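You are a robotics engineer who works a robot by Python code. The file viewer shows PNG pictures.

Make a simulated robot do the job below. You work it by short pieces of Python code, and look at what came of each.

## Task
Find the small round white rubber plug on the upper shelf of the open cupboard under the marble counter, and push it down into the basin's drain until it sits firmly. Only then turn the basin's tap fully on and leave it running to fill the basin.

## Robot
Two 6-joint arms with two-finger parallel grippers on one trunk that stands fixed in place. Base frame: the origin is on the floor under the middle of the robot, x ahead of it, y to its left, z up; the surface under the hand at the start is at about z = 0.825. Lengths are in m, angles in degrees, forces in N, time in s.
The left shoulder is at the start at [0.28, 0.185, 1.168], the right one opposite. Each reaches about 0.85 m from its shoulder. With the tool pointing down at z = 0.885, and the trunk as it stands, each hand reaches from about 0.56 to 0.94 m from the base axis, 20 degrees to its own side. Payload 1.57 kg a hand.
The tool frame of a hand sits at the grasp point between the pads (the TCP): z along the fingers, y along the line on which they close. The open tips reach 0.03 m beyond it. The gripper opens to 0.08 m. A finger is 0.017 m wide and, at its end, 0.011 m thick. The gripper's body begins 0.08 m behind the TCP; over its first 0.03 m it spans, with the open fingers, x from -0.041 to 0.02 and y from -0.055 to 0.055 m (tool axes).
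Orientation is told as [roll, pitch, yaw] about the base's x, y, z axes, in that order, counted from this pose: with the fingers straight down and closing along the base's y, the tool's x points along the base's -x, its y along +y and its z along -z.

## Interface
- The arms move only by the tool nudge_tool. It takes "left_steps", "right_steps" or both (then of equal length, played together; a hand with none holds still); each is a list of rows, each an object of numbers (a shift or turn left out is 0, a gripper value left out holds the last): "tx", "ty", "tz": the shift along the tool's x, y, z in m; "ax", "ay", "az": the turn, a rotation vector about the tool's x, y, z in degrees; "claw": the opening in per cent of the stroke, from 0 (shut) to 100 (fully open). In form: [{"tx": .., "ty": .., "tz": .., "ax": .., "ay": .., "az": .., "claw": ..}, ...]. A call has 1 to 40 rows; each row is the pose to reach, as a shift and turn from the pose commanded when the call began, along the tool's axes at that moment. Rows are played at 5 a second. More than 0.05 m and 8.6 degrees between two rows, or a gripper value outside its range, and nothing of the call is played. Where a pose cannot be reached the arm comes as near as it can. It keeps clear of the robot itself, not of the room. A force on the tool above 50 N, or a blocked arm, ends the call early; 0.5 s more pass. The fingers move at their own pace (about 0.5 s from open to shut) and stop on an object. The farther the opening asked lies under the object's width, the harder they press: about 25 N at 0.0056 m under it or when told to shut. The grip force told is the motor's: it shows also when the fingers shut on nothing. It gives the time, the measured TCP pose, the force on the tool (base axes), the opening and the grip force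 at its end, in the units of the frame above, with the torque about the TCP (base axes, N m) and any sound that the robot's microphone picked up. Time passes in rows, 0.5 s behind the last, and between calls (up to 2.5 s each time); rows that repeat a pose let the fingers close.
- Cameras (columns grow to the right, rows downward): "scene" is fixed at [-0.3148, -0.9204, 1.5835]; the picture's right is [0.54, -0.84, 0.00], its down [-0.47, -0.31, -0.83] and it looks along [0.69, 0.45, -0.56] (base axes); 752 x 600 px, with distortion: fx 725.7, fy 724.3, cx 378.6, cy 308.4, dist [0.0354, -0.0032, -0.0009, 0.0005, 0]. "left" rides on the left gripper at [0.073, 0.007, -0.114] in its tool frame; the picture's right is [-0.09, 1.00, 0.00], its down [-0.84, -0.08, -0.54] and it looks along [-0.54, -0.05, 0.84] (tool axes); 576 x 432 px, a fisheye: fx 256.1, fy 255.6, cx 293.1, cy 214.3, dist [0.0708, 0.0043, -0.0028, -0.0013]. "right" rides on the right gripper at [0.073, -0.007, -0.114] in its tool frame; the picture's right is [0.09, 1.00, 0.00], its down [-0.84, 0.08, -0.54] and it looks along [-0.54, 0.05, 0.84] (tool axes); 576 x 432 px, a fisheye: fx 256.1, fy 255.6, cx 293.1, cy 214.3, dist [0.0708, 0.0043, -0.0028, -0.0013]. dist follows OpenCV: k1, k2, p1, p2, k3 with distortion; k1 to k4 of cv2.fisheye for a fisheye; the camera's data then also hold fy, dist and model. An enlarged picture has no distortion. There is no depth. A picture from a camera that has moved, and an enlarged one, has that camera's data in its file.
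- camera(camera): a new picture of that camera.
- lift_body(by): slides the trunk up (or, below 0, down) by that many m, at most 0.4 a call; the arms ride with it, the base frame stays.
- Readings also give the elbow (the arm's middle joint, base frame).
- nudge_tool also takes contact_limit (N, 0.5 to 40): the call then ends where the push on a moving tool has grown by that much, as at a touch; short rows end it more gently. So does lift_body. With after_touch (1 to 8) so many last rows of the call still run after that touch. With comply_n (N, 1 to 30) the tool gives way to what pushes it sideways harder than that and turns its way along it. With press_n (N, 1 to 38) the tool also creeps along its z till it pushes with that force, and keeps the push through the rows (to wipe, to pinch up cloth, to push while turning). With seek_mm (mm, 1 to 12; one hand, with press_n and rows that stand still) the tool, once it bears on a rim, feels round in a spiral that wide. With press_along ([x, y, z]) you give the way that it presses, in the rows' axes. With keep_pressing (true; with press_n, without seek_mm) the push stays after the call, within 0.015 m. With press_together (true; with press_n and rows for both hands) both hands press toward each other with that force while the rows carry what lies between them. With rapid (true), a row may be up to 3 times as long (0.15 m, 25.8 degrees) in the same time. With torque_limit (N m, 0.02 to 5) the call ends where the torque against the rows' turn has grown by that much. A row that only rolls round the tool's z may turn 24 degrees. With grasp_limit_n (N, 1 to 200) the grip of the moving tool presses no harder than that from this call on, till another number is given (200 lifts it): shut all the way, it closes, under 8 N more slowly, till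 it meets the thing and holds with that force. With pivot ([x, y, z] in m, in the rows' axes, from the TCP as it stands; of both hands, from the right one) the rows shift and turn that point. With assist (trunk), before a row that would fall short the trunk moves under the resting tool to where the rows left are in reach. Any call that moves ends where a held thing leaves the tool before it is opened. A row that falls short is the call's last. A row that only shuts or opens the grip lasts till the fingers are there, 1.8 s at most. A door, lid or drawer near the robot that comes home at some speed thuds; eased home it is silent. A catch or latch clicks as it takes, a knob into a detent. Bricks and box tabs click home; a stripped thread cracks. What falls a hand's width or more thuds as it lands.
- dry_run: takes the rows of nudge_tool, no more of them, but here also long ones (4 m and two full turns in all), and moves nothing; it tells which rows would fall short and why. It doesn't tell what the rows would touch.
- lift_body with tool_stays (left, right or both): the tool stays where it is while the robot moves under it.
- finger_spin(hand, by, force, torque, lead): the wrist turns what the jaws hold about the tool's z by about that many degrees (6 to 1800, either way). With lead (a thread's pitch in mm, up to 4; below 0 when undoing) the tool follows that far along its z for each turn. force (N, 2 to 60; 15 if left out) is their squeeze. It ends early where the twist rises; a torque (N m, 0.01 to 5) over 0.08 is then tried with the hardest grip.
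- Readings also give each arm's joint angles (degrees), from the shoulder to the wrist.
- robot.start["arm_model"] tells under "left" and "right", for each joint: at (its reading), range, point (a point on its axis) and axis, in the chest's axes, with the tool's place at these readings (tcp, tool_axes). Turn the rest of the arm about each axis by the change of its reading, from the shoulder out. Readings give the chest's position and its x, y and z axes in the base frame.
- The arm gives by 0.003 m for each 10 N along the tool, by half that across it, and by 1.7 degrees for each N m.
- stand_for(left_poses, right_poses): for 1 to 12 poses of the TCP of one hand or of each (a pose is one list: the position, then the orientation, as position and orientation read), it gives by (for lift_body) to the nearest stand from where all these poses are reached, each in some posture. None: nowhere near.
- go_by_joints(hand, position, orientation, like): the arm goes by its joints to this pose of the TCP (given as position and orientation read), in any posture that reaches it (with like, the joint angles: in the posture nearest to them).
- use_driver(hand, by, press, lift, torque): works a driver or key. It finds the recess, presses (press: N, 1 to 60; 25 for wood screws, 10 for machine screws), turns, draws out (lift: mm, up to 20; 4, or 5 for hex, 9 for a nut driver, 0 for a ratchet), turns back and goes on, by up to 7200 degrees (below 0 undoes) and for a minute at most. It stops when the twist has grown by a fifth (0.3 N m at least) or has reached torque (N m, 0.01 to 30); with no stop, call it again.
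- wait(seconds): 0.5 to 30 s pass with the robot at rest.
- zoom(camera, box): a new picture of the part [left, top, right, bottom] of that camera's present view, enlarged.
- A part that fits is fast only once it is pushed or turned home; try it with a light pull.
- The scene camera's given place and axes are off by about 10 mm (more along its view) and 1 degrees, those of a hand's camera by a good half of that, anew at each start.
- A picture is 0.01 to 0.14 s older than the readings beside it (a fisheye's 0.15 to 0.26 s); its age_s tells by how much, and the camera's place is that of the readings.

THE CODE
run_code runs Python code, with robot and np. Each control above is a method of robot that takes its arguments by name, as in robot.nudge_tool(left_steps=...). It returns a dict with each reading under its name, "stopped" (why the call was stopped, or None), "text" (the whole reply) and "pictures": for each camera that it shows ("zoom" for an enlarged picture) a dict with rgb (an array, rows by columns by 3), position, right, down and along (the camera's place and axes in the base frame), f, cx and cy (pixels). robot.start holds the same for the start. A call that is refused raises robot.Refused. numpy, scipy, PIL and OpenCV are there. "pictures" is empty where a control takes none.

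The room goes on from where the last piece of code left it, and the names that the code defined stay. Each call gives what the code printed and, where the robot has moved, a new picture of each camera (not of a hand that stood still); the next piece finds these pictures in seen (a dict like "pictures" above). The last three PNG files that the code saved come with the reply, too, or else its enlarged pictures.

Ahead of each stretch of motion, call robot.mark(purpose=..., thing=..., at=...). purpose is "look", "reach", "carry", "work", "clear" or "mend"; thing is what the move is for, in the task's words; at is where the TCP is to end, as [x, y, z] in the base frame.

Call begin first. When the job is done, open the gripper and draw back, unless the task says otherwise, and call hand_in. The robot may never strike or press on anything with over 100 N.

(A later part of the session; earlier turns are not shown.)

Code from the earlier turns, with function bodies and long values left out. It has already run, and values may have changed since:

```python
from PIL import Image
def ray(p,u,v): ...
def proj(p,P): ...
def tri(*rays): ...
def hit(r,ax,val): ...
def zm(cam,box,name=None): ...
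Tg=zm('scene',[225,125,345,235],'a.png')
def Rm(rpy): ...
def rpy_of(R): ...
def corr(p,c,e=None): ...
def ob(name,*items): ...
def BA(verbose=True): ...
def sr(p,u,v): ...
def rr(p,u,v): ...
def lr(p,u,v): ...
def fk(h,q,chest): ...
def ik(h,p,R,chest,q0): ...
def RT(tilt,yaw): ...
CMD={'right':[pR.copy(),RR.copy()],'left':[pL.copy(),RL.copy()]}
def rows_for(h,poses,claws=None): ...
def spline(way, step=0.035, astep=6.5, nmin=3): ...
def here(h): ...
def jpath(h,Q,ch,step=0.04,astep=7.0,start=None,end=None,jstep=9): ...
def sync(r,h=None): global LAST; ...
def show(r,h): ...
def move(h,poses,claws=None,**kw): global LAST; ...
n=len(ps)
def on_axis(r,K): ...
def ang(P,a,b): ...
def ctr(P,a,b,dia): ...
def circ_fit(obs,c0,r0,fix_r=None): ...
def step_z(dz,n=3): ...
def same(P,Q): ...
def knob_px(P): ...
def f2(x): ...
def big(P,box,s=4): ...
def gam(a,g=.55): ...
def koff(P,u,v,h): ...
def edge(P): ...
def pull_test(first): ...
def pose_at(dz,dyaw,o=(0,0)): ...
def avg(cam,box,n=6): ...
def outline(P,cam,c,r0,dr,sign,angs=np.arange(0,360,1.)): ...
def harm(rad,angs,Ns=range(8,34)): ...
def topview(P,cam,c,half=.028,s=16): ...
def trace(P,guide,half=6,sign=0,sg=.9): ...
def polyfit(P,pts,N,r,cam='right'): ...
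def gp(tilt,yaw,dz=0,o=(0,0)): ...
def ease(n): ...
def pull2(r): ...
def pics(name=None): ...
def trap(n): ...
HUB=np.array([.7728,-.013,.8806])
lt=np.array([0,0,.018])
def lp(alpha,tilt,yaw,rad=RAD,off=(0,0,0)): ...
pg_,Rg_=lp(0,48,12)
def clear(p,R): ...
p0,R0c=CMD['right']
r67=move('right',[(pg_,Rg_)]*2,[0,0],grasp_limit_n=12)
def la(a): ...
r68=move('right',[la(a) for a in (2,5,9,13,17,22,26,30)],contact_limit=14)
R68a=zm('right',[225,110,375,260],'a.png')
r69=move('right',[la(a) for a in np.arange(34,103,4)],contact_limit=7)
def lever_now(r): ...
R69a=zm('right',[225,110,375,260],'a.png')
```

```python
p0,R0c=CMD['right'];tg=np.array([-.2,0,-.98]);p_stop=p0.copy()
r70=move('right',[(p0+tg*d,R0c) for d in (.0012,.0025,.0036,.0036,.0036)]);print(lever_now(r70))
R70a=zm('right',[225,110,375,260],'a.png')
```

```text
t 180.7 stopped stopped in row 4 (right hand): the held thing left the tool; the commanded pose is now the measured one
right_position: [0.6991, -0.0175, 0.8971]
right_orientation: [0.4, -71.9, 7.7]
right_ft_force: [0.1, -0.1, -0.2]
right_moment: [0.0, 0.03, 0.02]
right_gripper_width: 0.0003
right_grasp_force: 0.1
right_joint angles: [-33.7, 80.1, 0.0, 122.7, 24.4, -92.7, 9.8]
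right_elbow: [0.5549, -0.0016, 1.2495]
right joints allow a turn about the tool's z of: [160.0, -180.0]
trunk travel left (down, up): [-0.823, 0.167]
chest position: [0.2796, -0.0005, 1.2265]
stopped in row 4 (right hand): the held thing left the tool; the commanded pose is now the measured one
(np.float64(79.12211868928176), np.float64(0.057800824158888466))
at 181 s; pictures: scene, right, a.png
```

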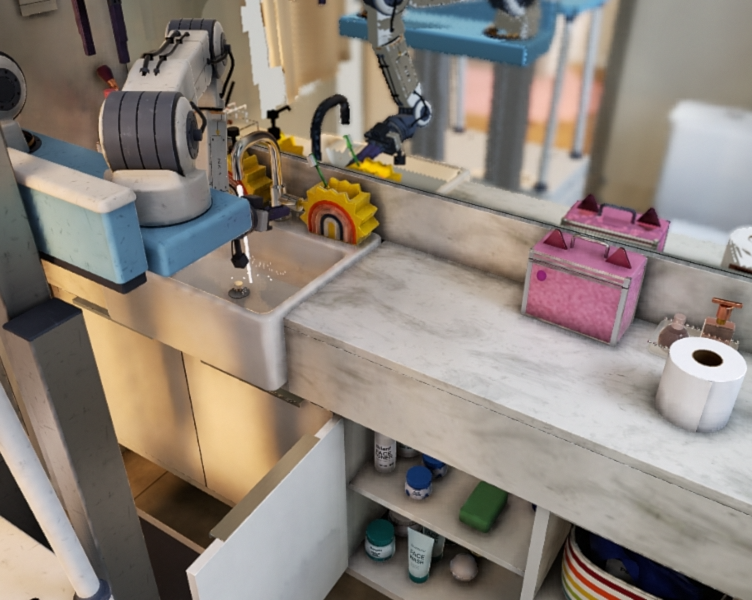

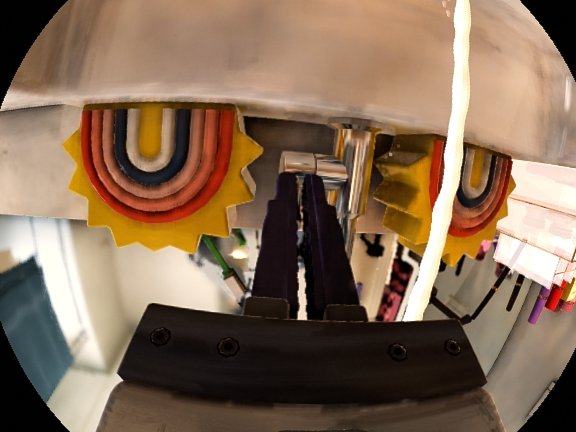

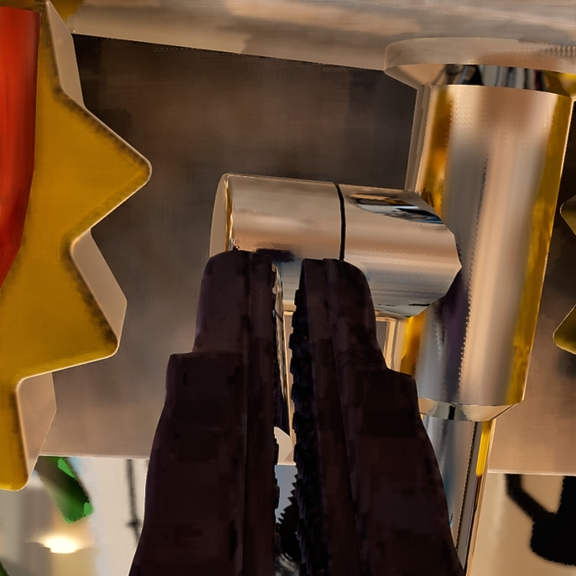

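```python
S70=zm('scene',[245,170,335,245],'a.png')
Lp=robot.camera(camera='left')['pictures']['left'];u_,v_=proj(corr(Lp,'left'),[.73,-.013,.9]);print(u_,v_)
L70=zm('left',[int(u_-35),int(v_-35),int(u_+35),int(v_+35)],'b.png')
def tipat(a): a=np.radians(a);return np.array([.773,-.0155,.8812])+.0687*np.array([-np.sin(a),0,np.cos(a)])
def best(r):
    o_,d=r;A=np.arange(-10,110,.5);e=[np.linalg.norm(np.cross(tipat(a)-o_,d)) for a in A];return A[int(np.argmin(e))],round(min(e),4)
print(best(rr(R68a,279,402)),best(rr(R69a,281,411)),best(rr(R70a,272,450)))
```

```text
189.22490094171533 207.845686794172
(np.float64(26.5), np.float64(0.0006)) (np.float64(70.0), np.float64(0.0009)) (np.float64(64.0), np.float64(0.0002))
at 181 s; pictures: a.png, b.png
```

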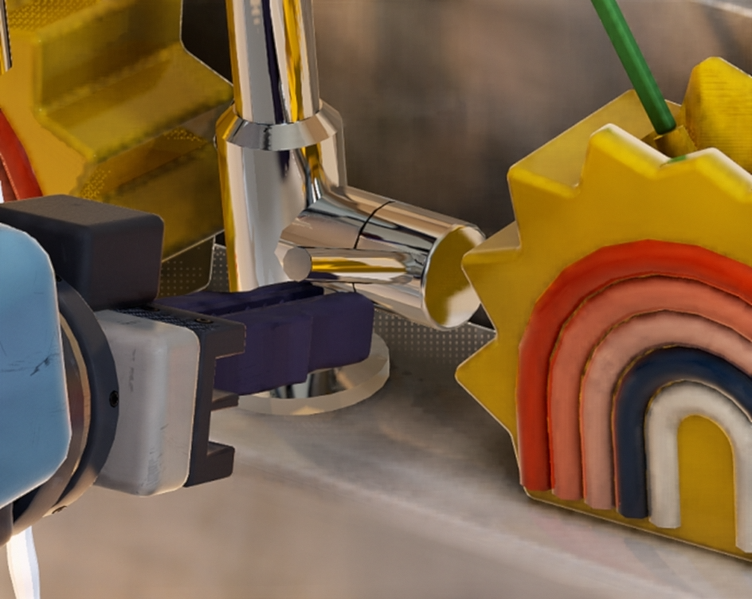

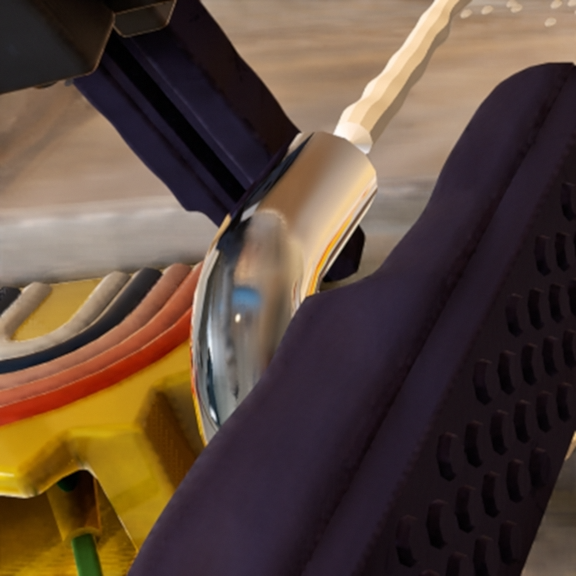

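```python
print(best(sr(S70,297,264)),best(sr(Tg,443,272)))
ct=np.array([.0085,0,.03])
def cp(a,gap=0,rad=.058):
    R=RT(58,12);a=np.radians(a)
    return (np.array([.773,-.015,.8812])+rad*np.array([-np.sin(a),0,np.cos(a)])+(.0043+gap)*np.array([np.cos(a),0,np.sin(a)])-R@ct,R)
robot.mark(purpose="mend",thing="basin's tap",at=[float(x) for x in cp(70)[0]])
p0,R0c=CMD['right'];pt=cp(64,.009)[0]
way=[here('right'),np.r_[p0+[-.027,-.003,0],0,-71,8],np.r_[p0+[-.033,-.004,.022],0,-65,10],np.r_[pt+[-.018,-.002,.005],0,-59,12],np.r_[pt,0,-58,12]]
ps=spline(way,step=.016)
pin=np.array([np.array([.773,-.0155,.8812])+s*(tipat(64)-[.773,-.0155,.8812]) for s in np.linspace(.3,1,30)])
def pinclear(p,R):
    S=(pin-p)@R;return round(np.linalg.norm(S-np.clip(S,[-.0085,-.012,-.08],[.0085,.012,.03]),axis=1).min()-.0043,4)
cl=[(pinclear(p,R),clear(p,R)) for p,R in ps];print(pinclear(p0,R0c),cl)
assert min(c[0] for c in cl[2:])>.002 and min(c[1] for c in cl)>.008
r71=move('right',ps)
r72=move('right',[cp(64,.004)]+[cp(a) for a in np.arange(64,97,2.)],contact_limit=6)
S72=zm('scene',[245,170,335,245],'a.png');R72=zm('right',[225,110,375,260],'b.png')
```

```text
(np.float64(65.5), np.float64(0.0001)) (np.float64(2.0), np.float64(0.0005))
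0.0013 [(np.float64(0.0035), np.float64(0.043)), (np.float64(0.0081), np.float64(0.05)), (np.float64(0.0132), np.float64(0.053)), (np.float64(0.0101), np.float64(0.042)), (np.float64(0.0118), np.float64(0.031)), (np.float64(0.0099), np.float64(0.025)), (np.float64(0.0081), np.float64(0.026)), (np.float64(0.009), np.float64(0.024)), (np.float64(0.009), np.float64(0.021))]
t 183.0 stopped None
right_position: [0.7086, -0.0175, 0.9414]
right_orientation: [0.2, -58.1, 11.8]
right_ft_force: [0.1, -0.7, -0.6]
right_moment: [0.0, 0.0, 0.0]
right_gripper_width: 0.0003
right_grasp_force: 19.7
right_joint angles: [-27.9, 61.9, 0.0, 131.7, 14.2, -71.3, 4.0]
right_elbow: [0.5507, -0.0423, 1.3494]
right joints allow a turn about the tool's z of: [160.0, -170.0]
trunk travel left (down, up): [-0.823, 0.167]
chest position: [0.2796, -0.0006, 1.2265]
t 185.0 stopped stopped in row 8 (right hand): the force on the tool changed by as much as was asked; the commanded pose now lies on the row's line, as far along as the tool got
right_position: [0.6998, -0.0187, 0.93]
right_orientation: [0.1, -58.3, 11.9]
right_ft_force: [0.8, -0.7, 1.8]
right_moment: [0.02, -0.03, -0.01]
right_gripper_width: 0.0003
right_grasp_force: 20.3
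right_joint angles: [-28.6, 64.3, 0.0, 131.7, 14.7, -73.7, 4.8]
right_elbow: [0.5531, -0.0355, 1.3412]
right joints allow a turn about the tool's z of: [160.0, -170.0]
trunk travel left (down, up): [-0.823, 0.167]
chest position: [0.2796, -0.0006, 1.2264]
stopped in row 8 (right hand): the force on the tool changed by as much as was asked; the commanded pose now lies on the row's line, as far along as the tool got
at 185 s; pictures: scene, right, a.png, b.png
```

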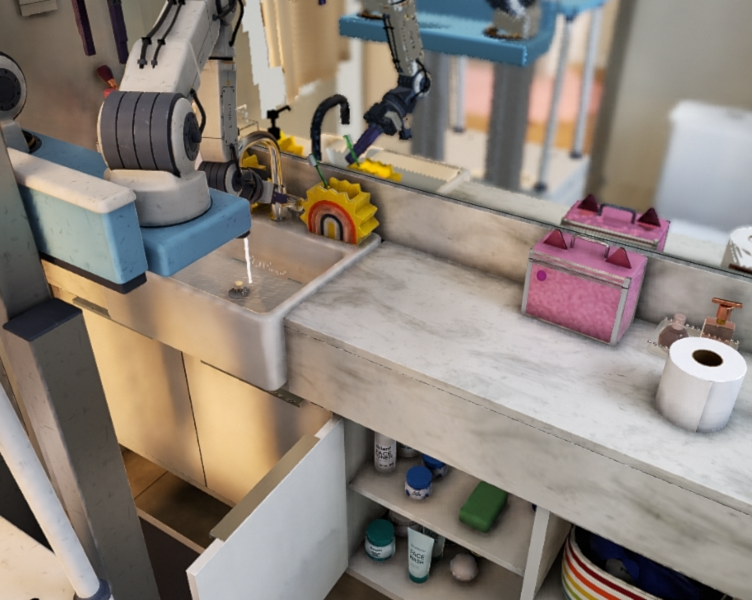

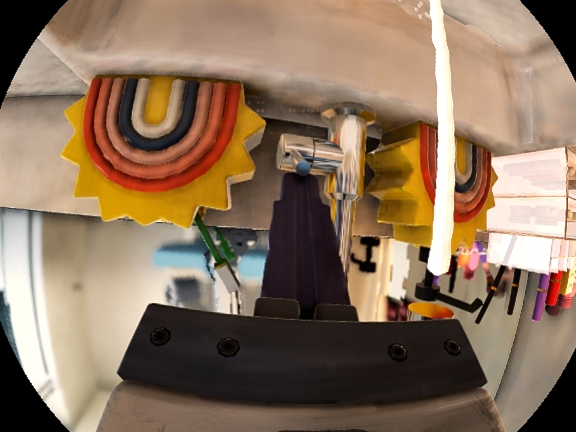

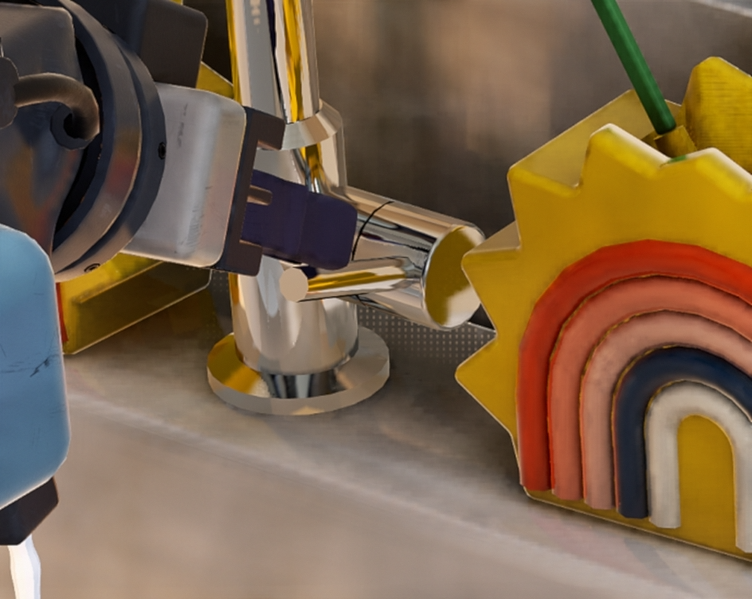

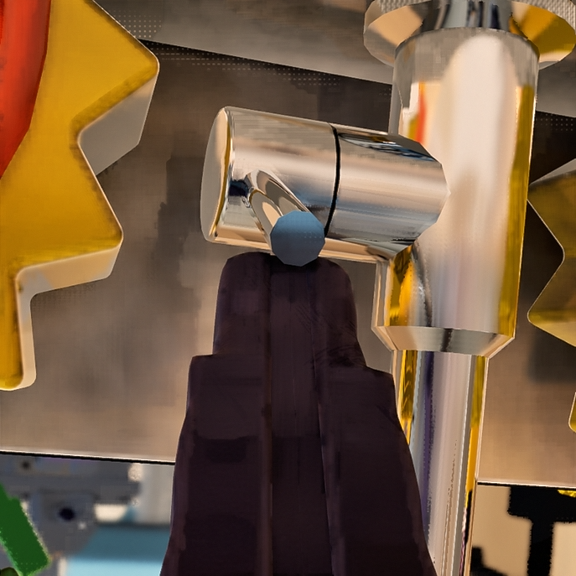

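```python
print(best(sr(S72,293,285)))
robot.mark(purpose="work",thing="basin's tap",at=[float(x) for x in CMD['right'][0]])
p0,R0c=CMD['right'];tg=np.array([-.32,0,-.947])
r73=move('right',[(p0+tg*d,R0c) for d in (.0015,.003,.003,.003)])
S73=zm('scene',[245,170,335,245],'a.png')
```

```text
(np.float64(70.0), np.float64(0.0002))
t 185.9 stopped None
right_position: [0.6996, -0.0187, 0.9299]
right_orientation: [0.3, -58.8, 11.7]
right_ft_force: [0.2, -0.1, 8.6]
right_mean force: [0.44, 0.43, 7.55]
right_moment: [0.04, -0.19, 0.01]
right_gripper_width: 0.0003
right_grasp_force: 19.6
right_joint angles: [-28.5, 64.7, 0.0, 131.6, 14.6, -74.5, 4.9]
right_elbow: [0.5555, -0.0389, 1.3348]
right joints allow a turn about the tool's z of: [160.0, -170.0]
trunk travel left (down, up): [-0.823, 0.167]
chest position: [0.2793, -0.0006, 1.2267]
at 186 s; pictures: scene, a.png
```

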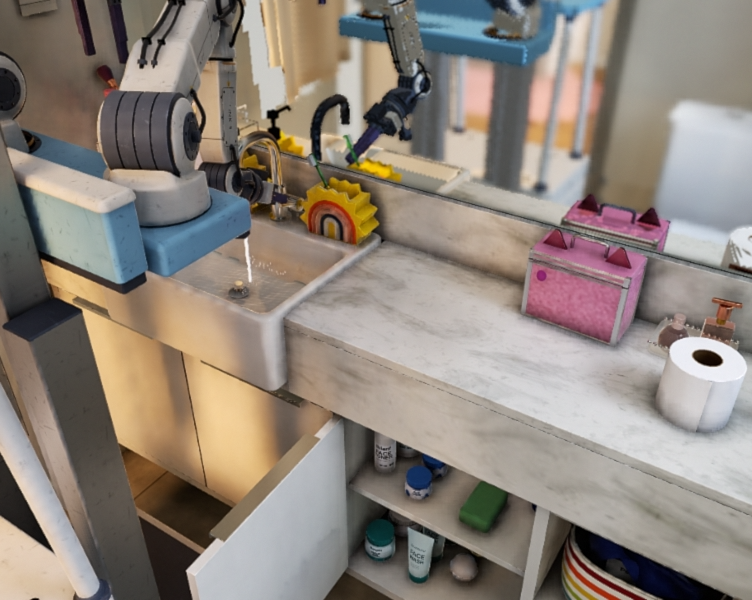

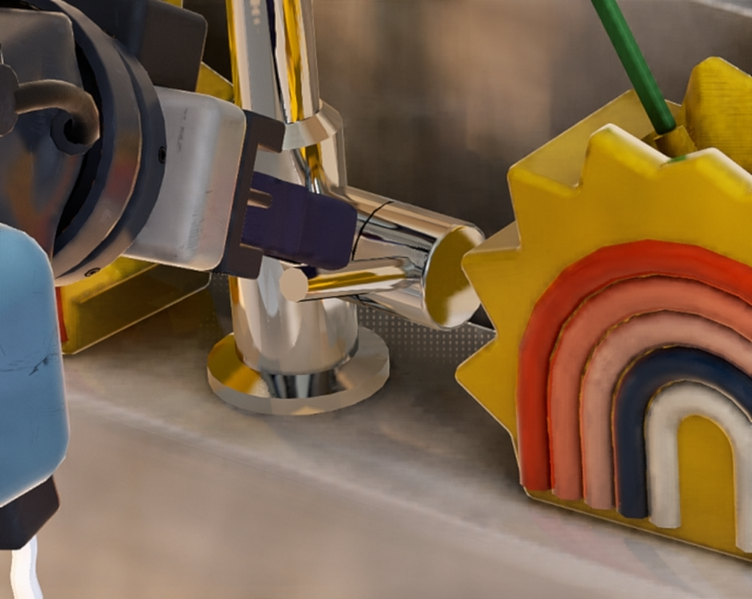

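```python
p0=CMD['right'][0];pe=[.635,-.20,.975]
way=[here('right'),np.r_[p0+[-.003,-.002,.022],0,-57,12],[.665,-.07,.968,0,-48,9],np.r_[pe,0,-28,0]]
ps=spline(way,step=.03);q=r73['right_joint angles'];ch=np.array(r73['chest position']);out=[]
for p,R in ps:
    q,e=ik('right',p,R,ch,q);out.append((round(q[3]),round(e,3),clear(p,R)))
print(out);d=robot.dry_run(right_steps=rows_for('right',ps))['text'];print(d)
assert d.startswith('every') and min(o_[2] for o_ in out)>.01
robot.mark(purpose="clear",thing="basin's tap",at=pe)
n=len(ps);r74=move('right',ps,np.interp(np.arange(n),[0,n-6,n-1],[0,0,100]),grasp_limit_n=200)
S74=zm('scene',[190,120,390,330],'a.png')
L74=zm('left',[150,70,300,240],'b.png')
S74b=zm('scene',[330,420,570,600],'c.png')
```

```text
[(133, 0.0, np.float64(0.025)), (136, 0.0, np.float64(0.028)), (140, 0.0, np.float64(0.045)), (144, 0.0, np.float64(0.066)), (146, 0.0, np.float64(0.091)), (147, 0.001, np.float64(0.117)), (147, 0.003, np.float64(0.144)), (147, 0.0, np.float64(0.169)), (146, 0.0, np.float64(0.185)), (145, 0.0, np.float64(0.194))]
right hand would fall short: row 7 (row 7: joint 3 at its end (1 is at the shoulder); short by 0.029 m and 4.0 degrees; another posture of the arm reaches the last pose; with assist the robot looks for a place from which the rows are in reach)
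Traceback (most recent call last):
  File "code85", line 8, in <module>
    assert d.startswith('every') and min(o_[2] for o_ in out)>.01
           ^^^^^^^^^^^^^^^^^^^^^^^^^^^^^^^^^^^^^^^^^^^^^^^^^^^^^^
AssertionError
at 186 s; pictures: scene
```

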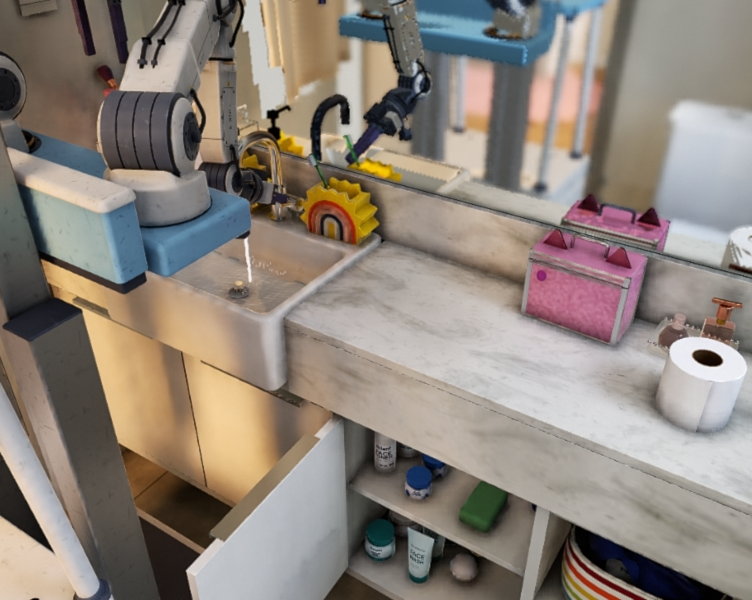

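```python
pe=[.635,-.21,.955]
way=[here('right'),np.r_[p0+[-.003,-.002,.02],0,-57,12],[.672,-.07,.953,0,-46,9],np.r_[pe,0,-22,0]]
ps=spline(way,step=.03);q=r73['right_joint angles'];out=[]
for p,R in ps:
    q,e=ik('right',p,R,ch,q);out.append((round(q[3]),round(e,3),float(clear(p,R))))
print(out);d=robot.dry_run(right_steps=rows_for('right',ps))['text'];print(d)
assert d.startswith('every') and min(o_[2] for o_ in out)>.01
robot.mark(purpose="clear",thing="basin's tap",at=pe)
n=len(ps);r74=move('right',ps,np.interp(np.arange(n),[0,n-6,n-1],[0,0,100]),grasp_limit_n=200)
S74=zm('scene',[190,120,390,330],'a.png')
S75=zm('scene',[245,170,335,245]);S76=zm('scene',[205,262,275,322])
Image.fromarray(np.hstack([S75['rgb'],S76['rgb']])).save('b.png')
S74b=zm('scene',[330,420,570,600],'c.png')
```

```text
[(133, 0.0, 0.025), (136, 0.0, 0.03), (139, 0.0, 0.052), (141, 0.0, 0.076), (143, 0.0, 0.099), (143, 0.0, 0.123), (143, 0.0, 0.148), (142, 0.0, 0.173), (141, 0.0, 0.19), (140, 0.0, 0.199)]
every row is in reach
t 188.5 stopped None
right_position: [0.6348, -0.2083, 0.9562]
right_orientation: [-0.2, -21.9, 0.1]
right_ft_force: [-0.9, -0.9, -0.5]
right_moment: [0.01, -0.03, 0.03]
right_gripper_width: 0.0801
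right_grasp_force: 0.0
right_joint angles: [5.0, 39.9, 0.0, 140.3, -5.0, -22.0, -0.2]
right_elbow: [0.5171, -0.2075, 1.458]
right joints allow a turn about the tool's z of: [170.0, -170.0]
trunk travel left (down, up): [-0.823, 0.167]
chest position: [0.2796, -0.0006, 1.2265]
at 189 s; pictures: scene, right, a.png, b.png, c.png
```

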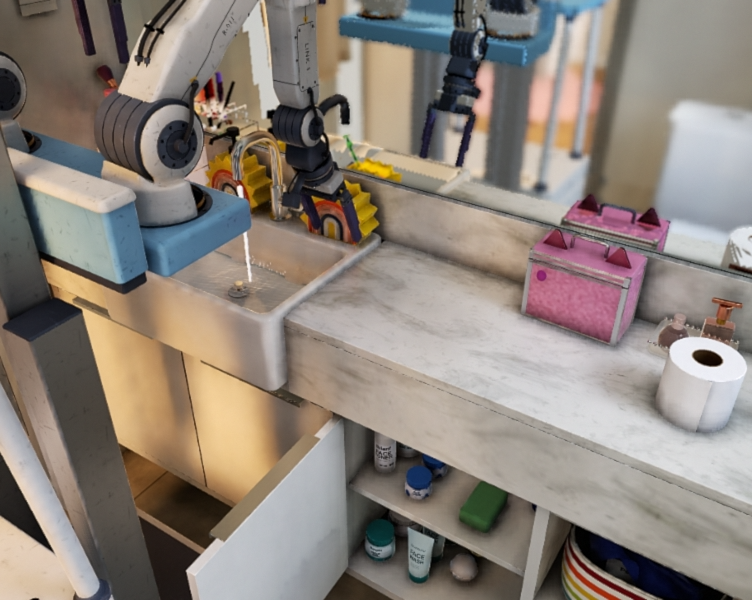

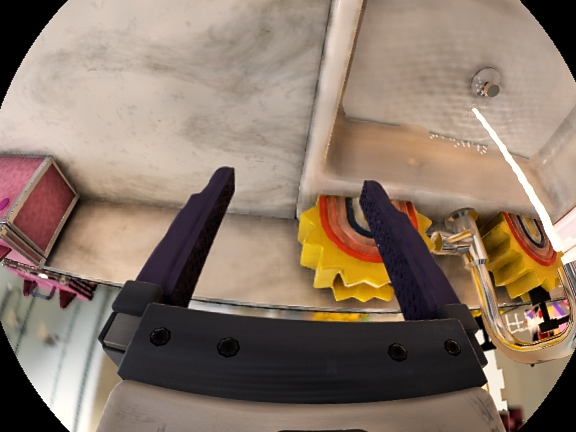

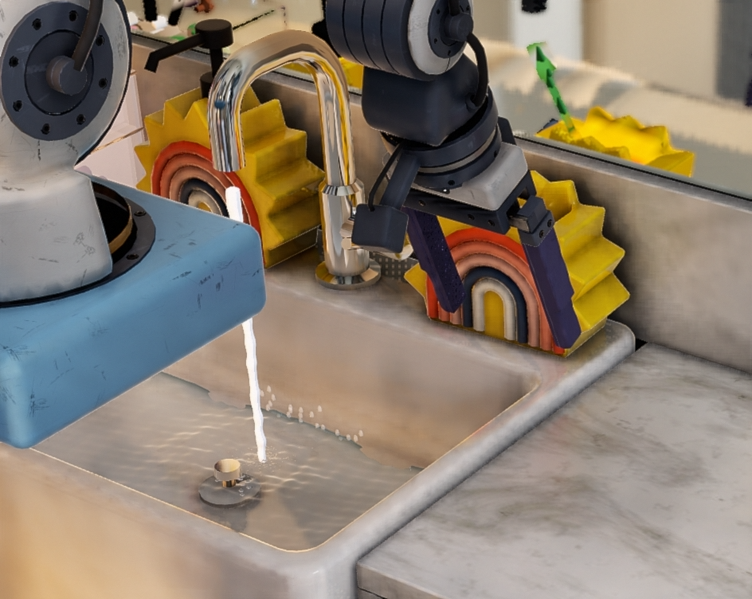

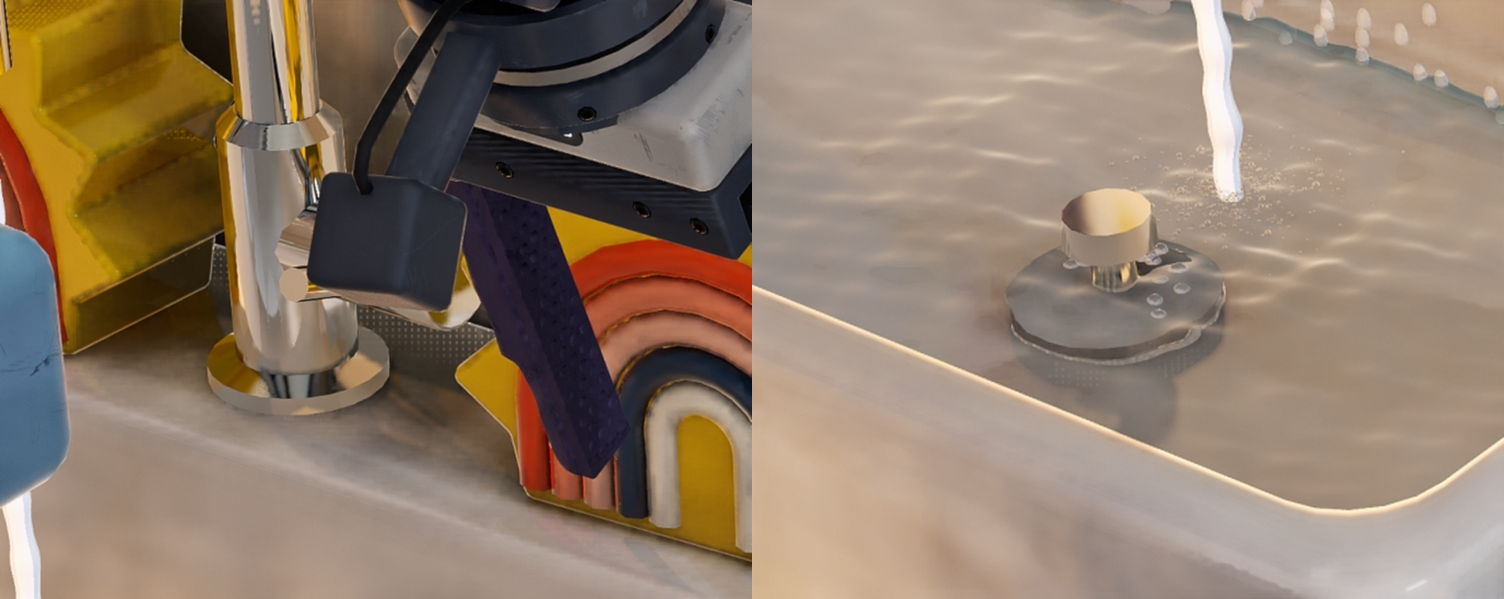

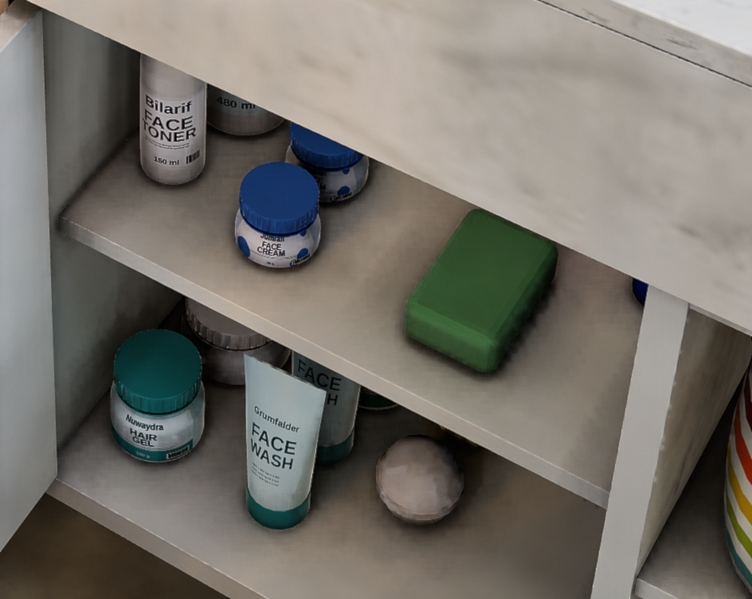

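Request:
hand_in()

```text
Handed in.
```

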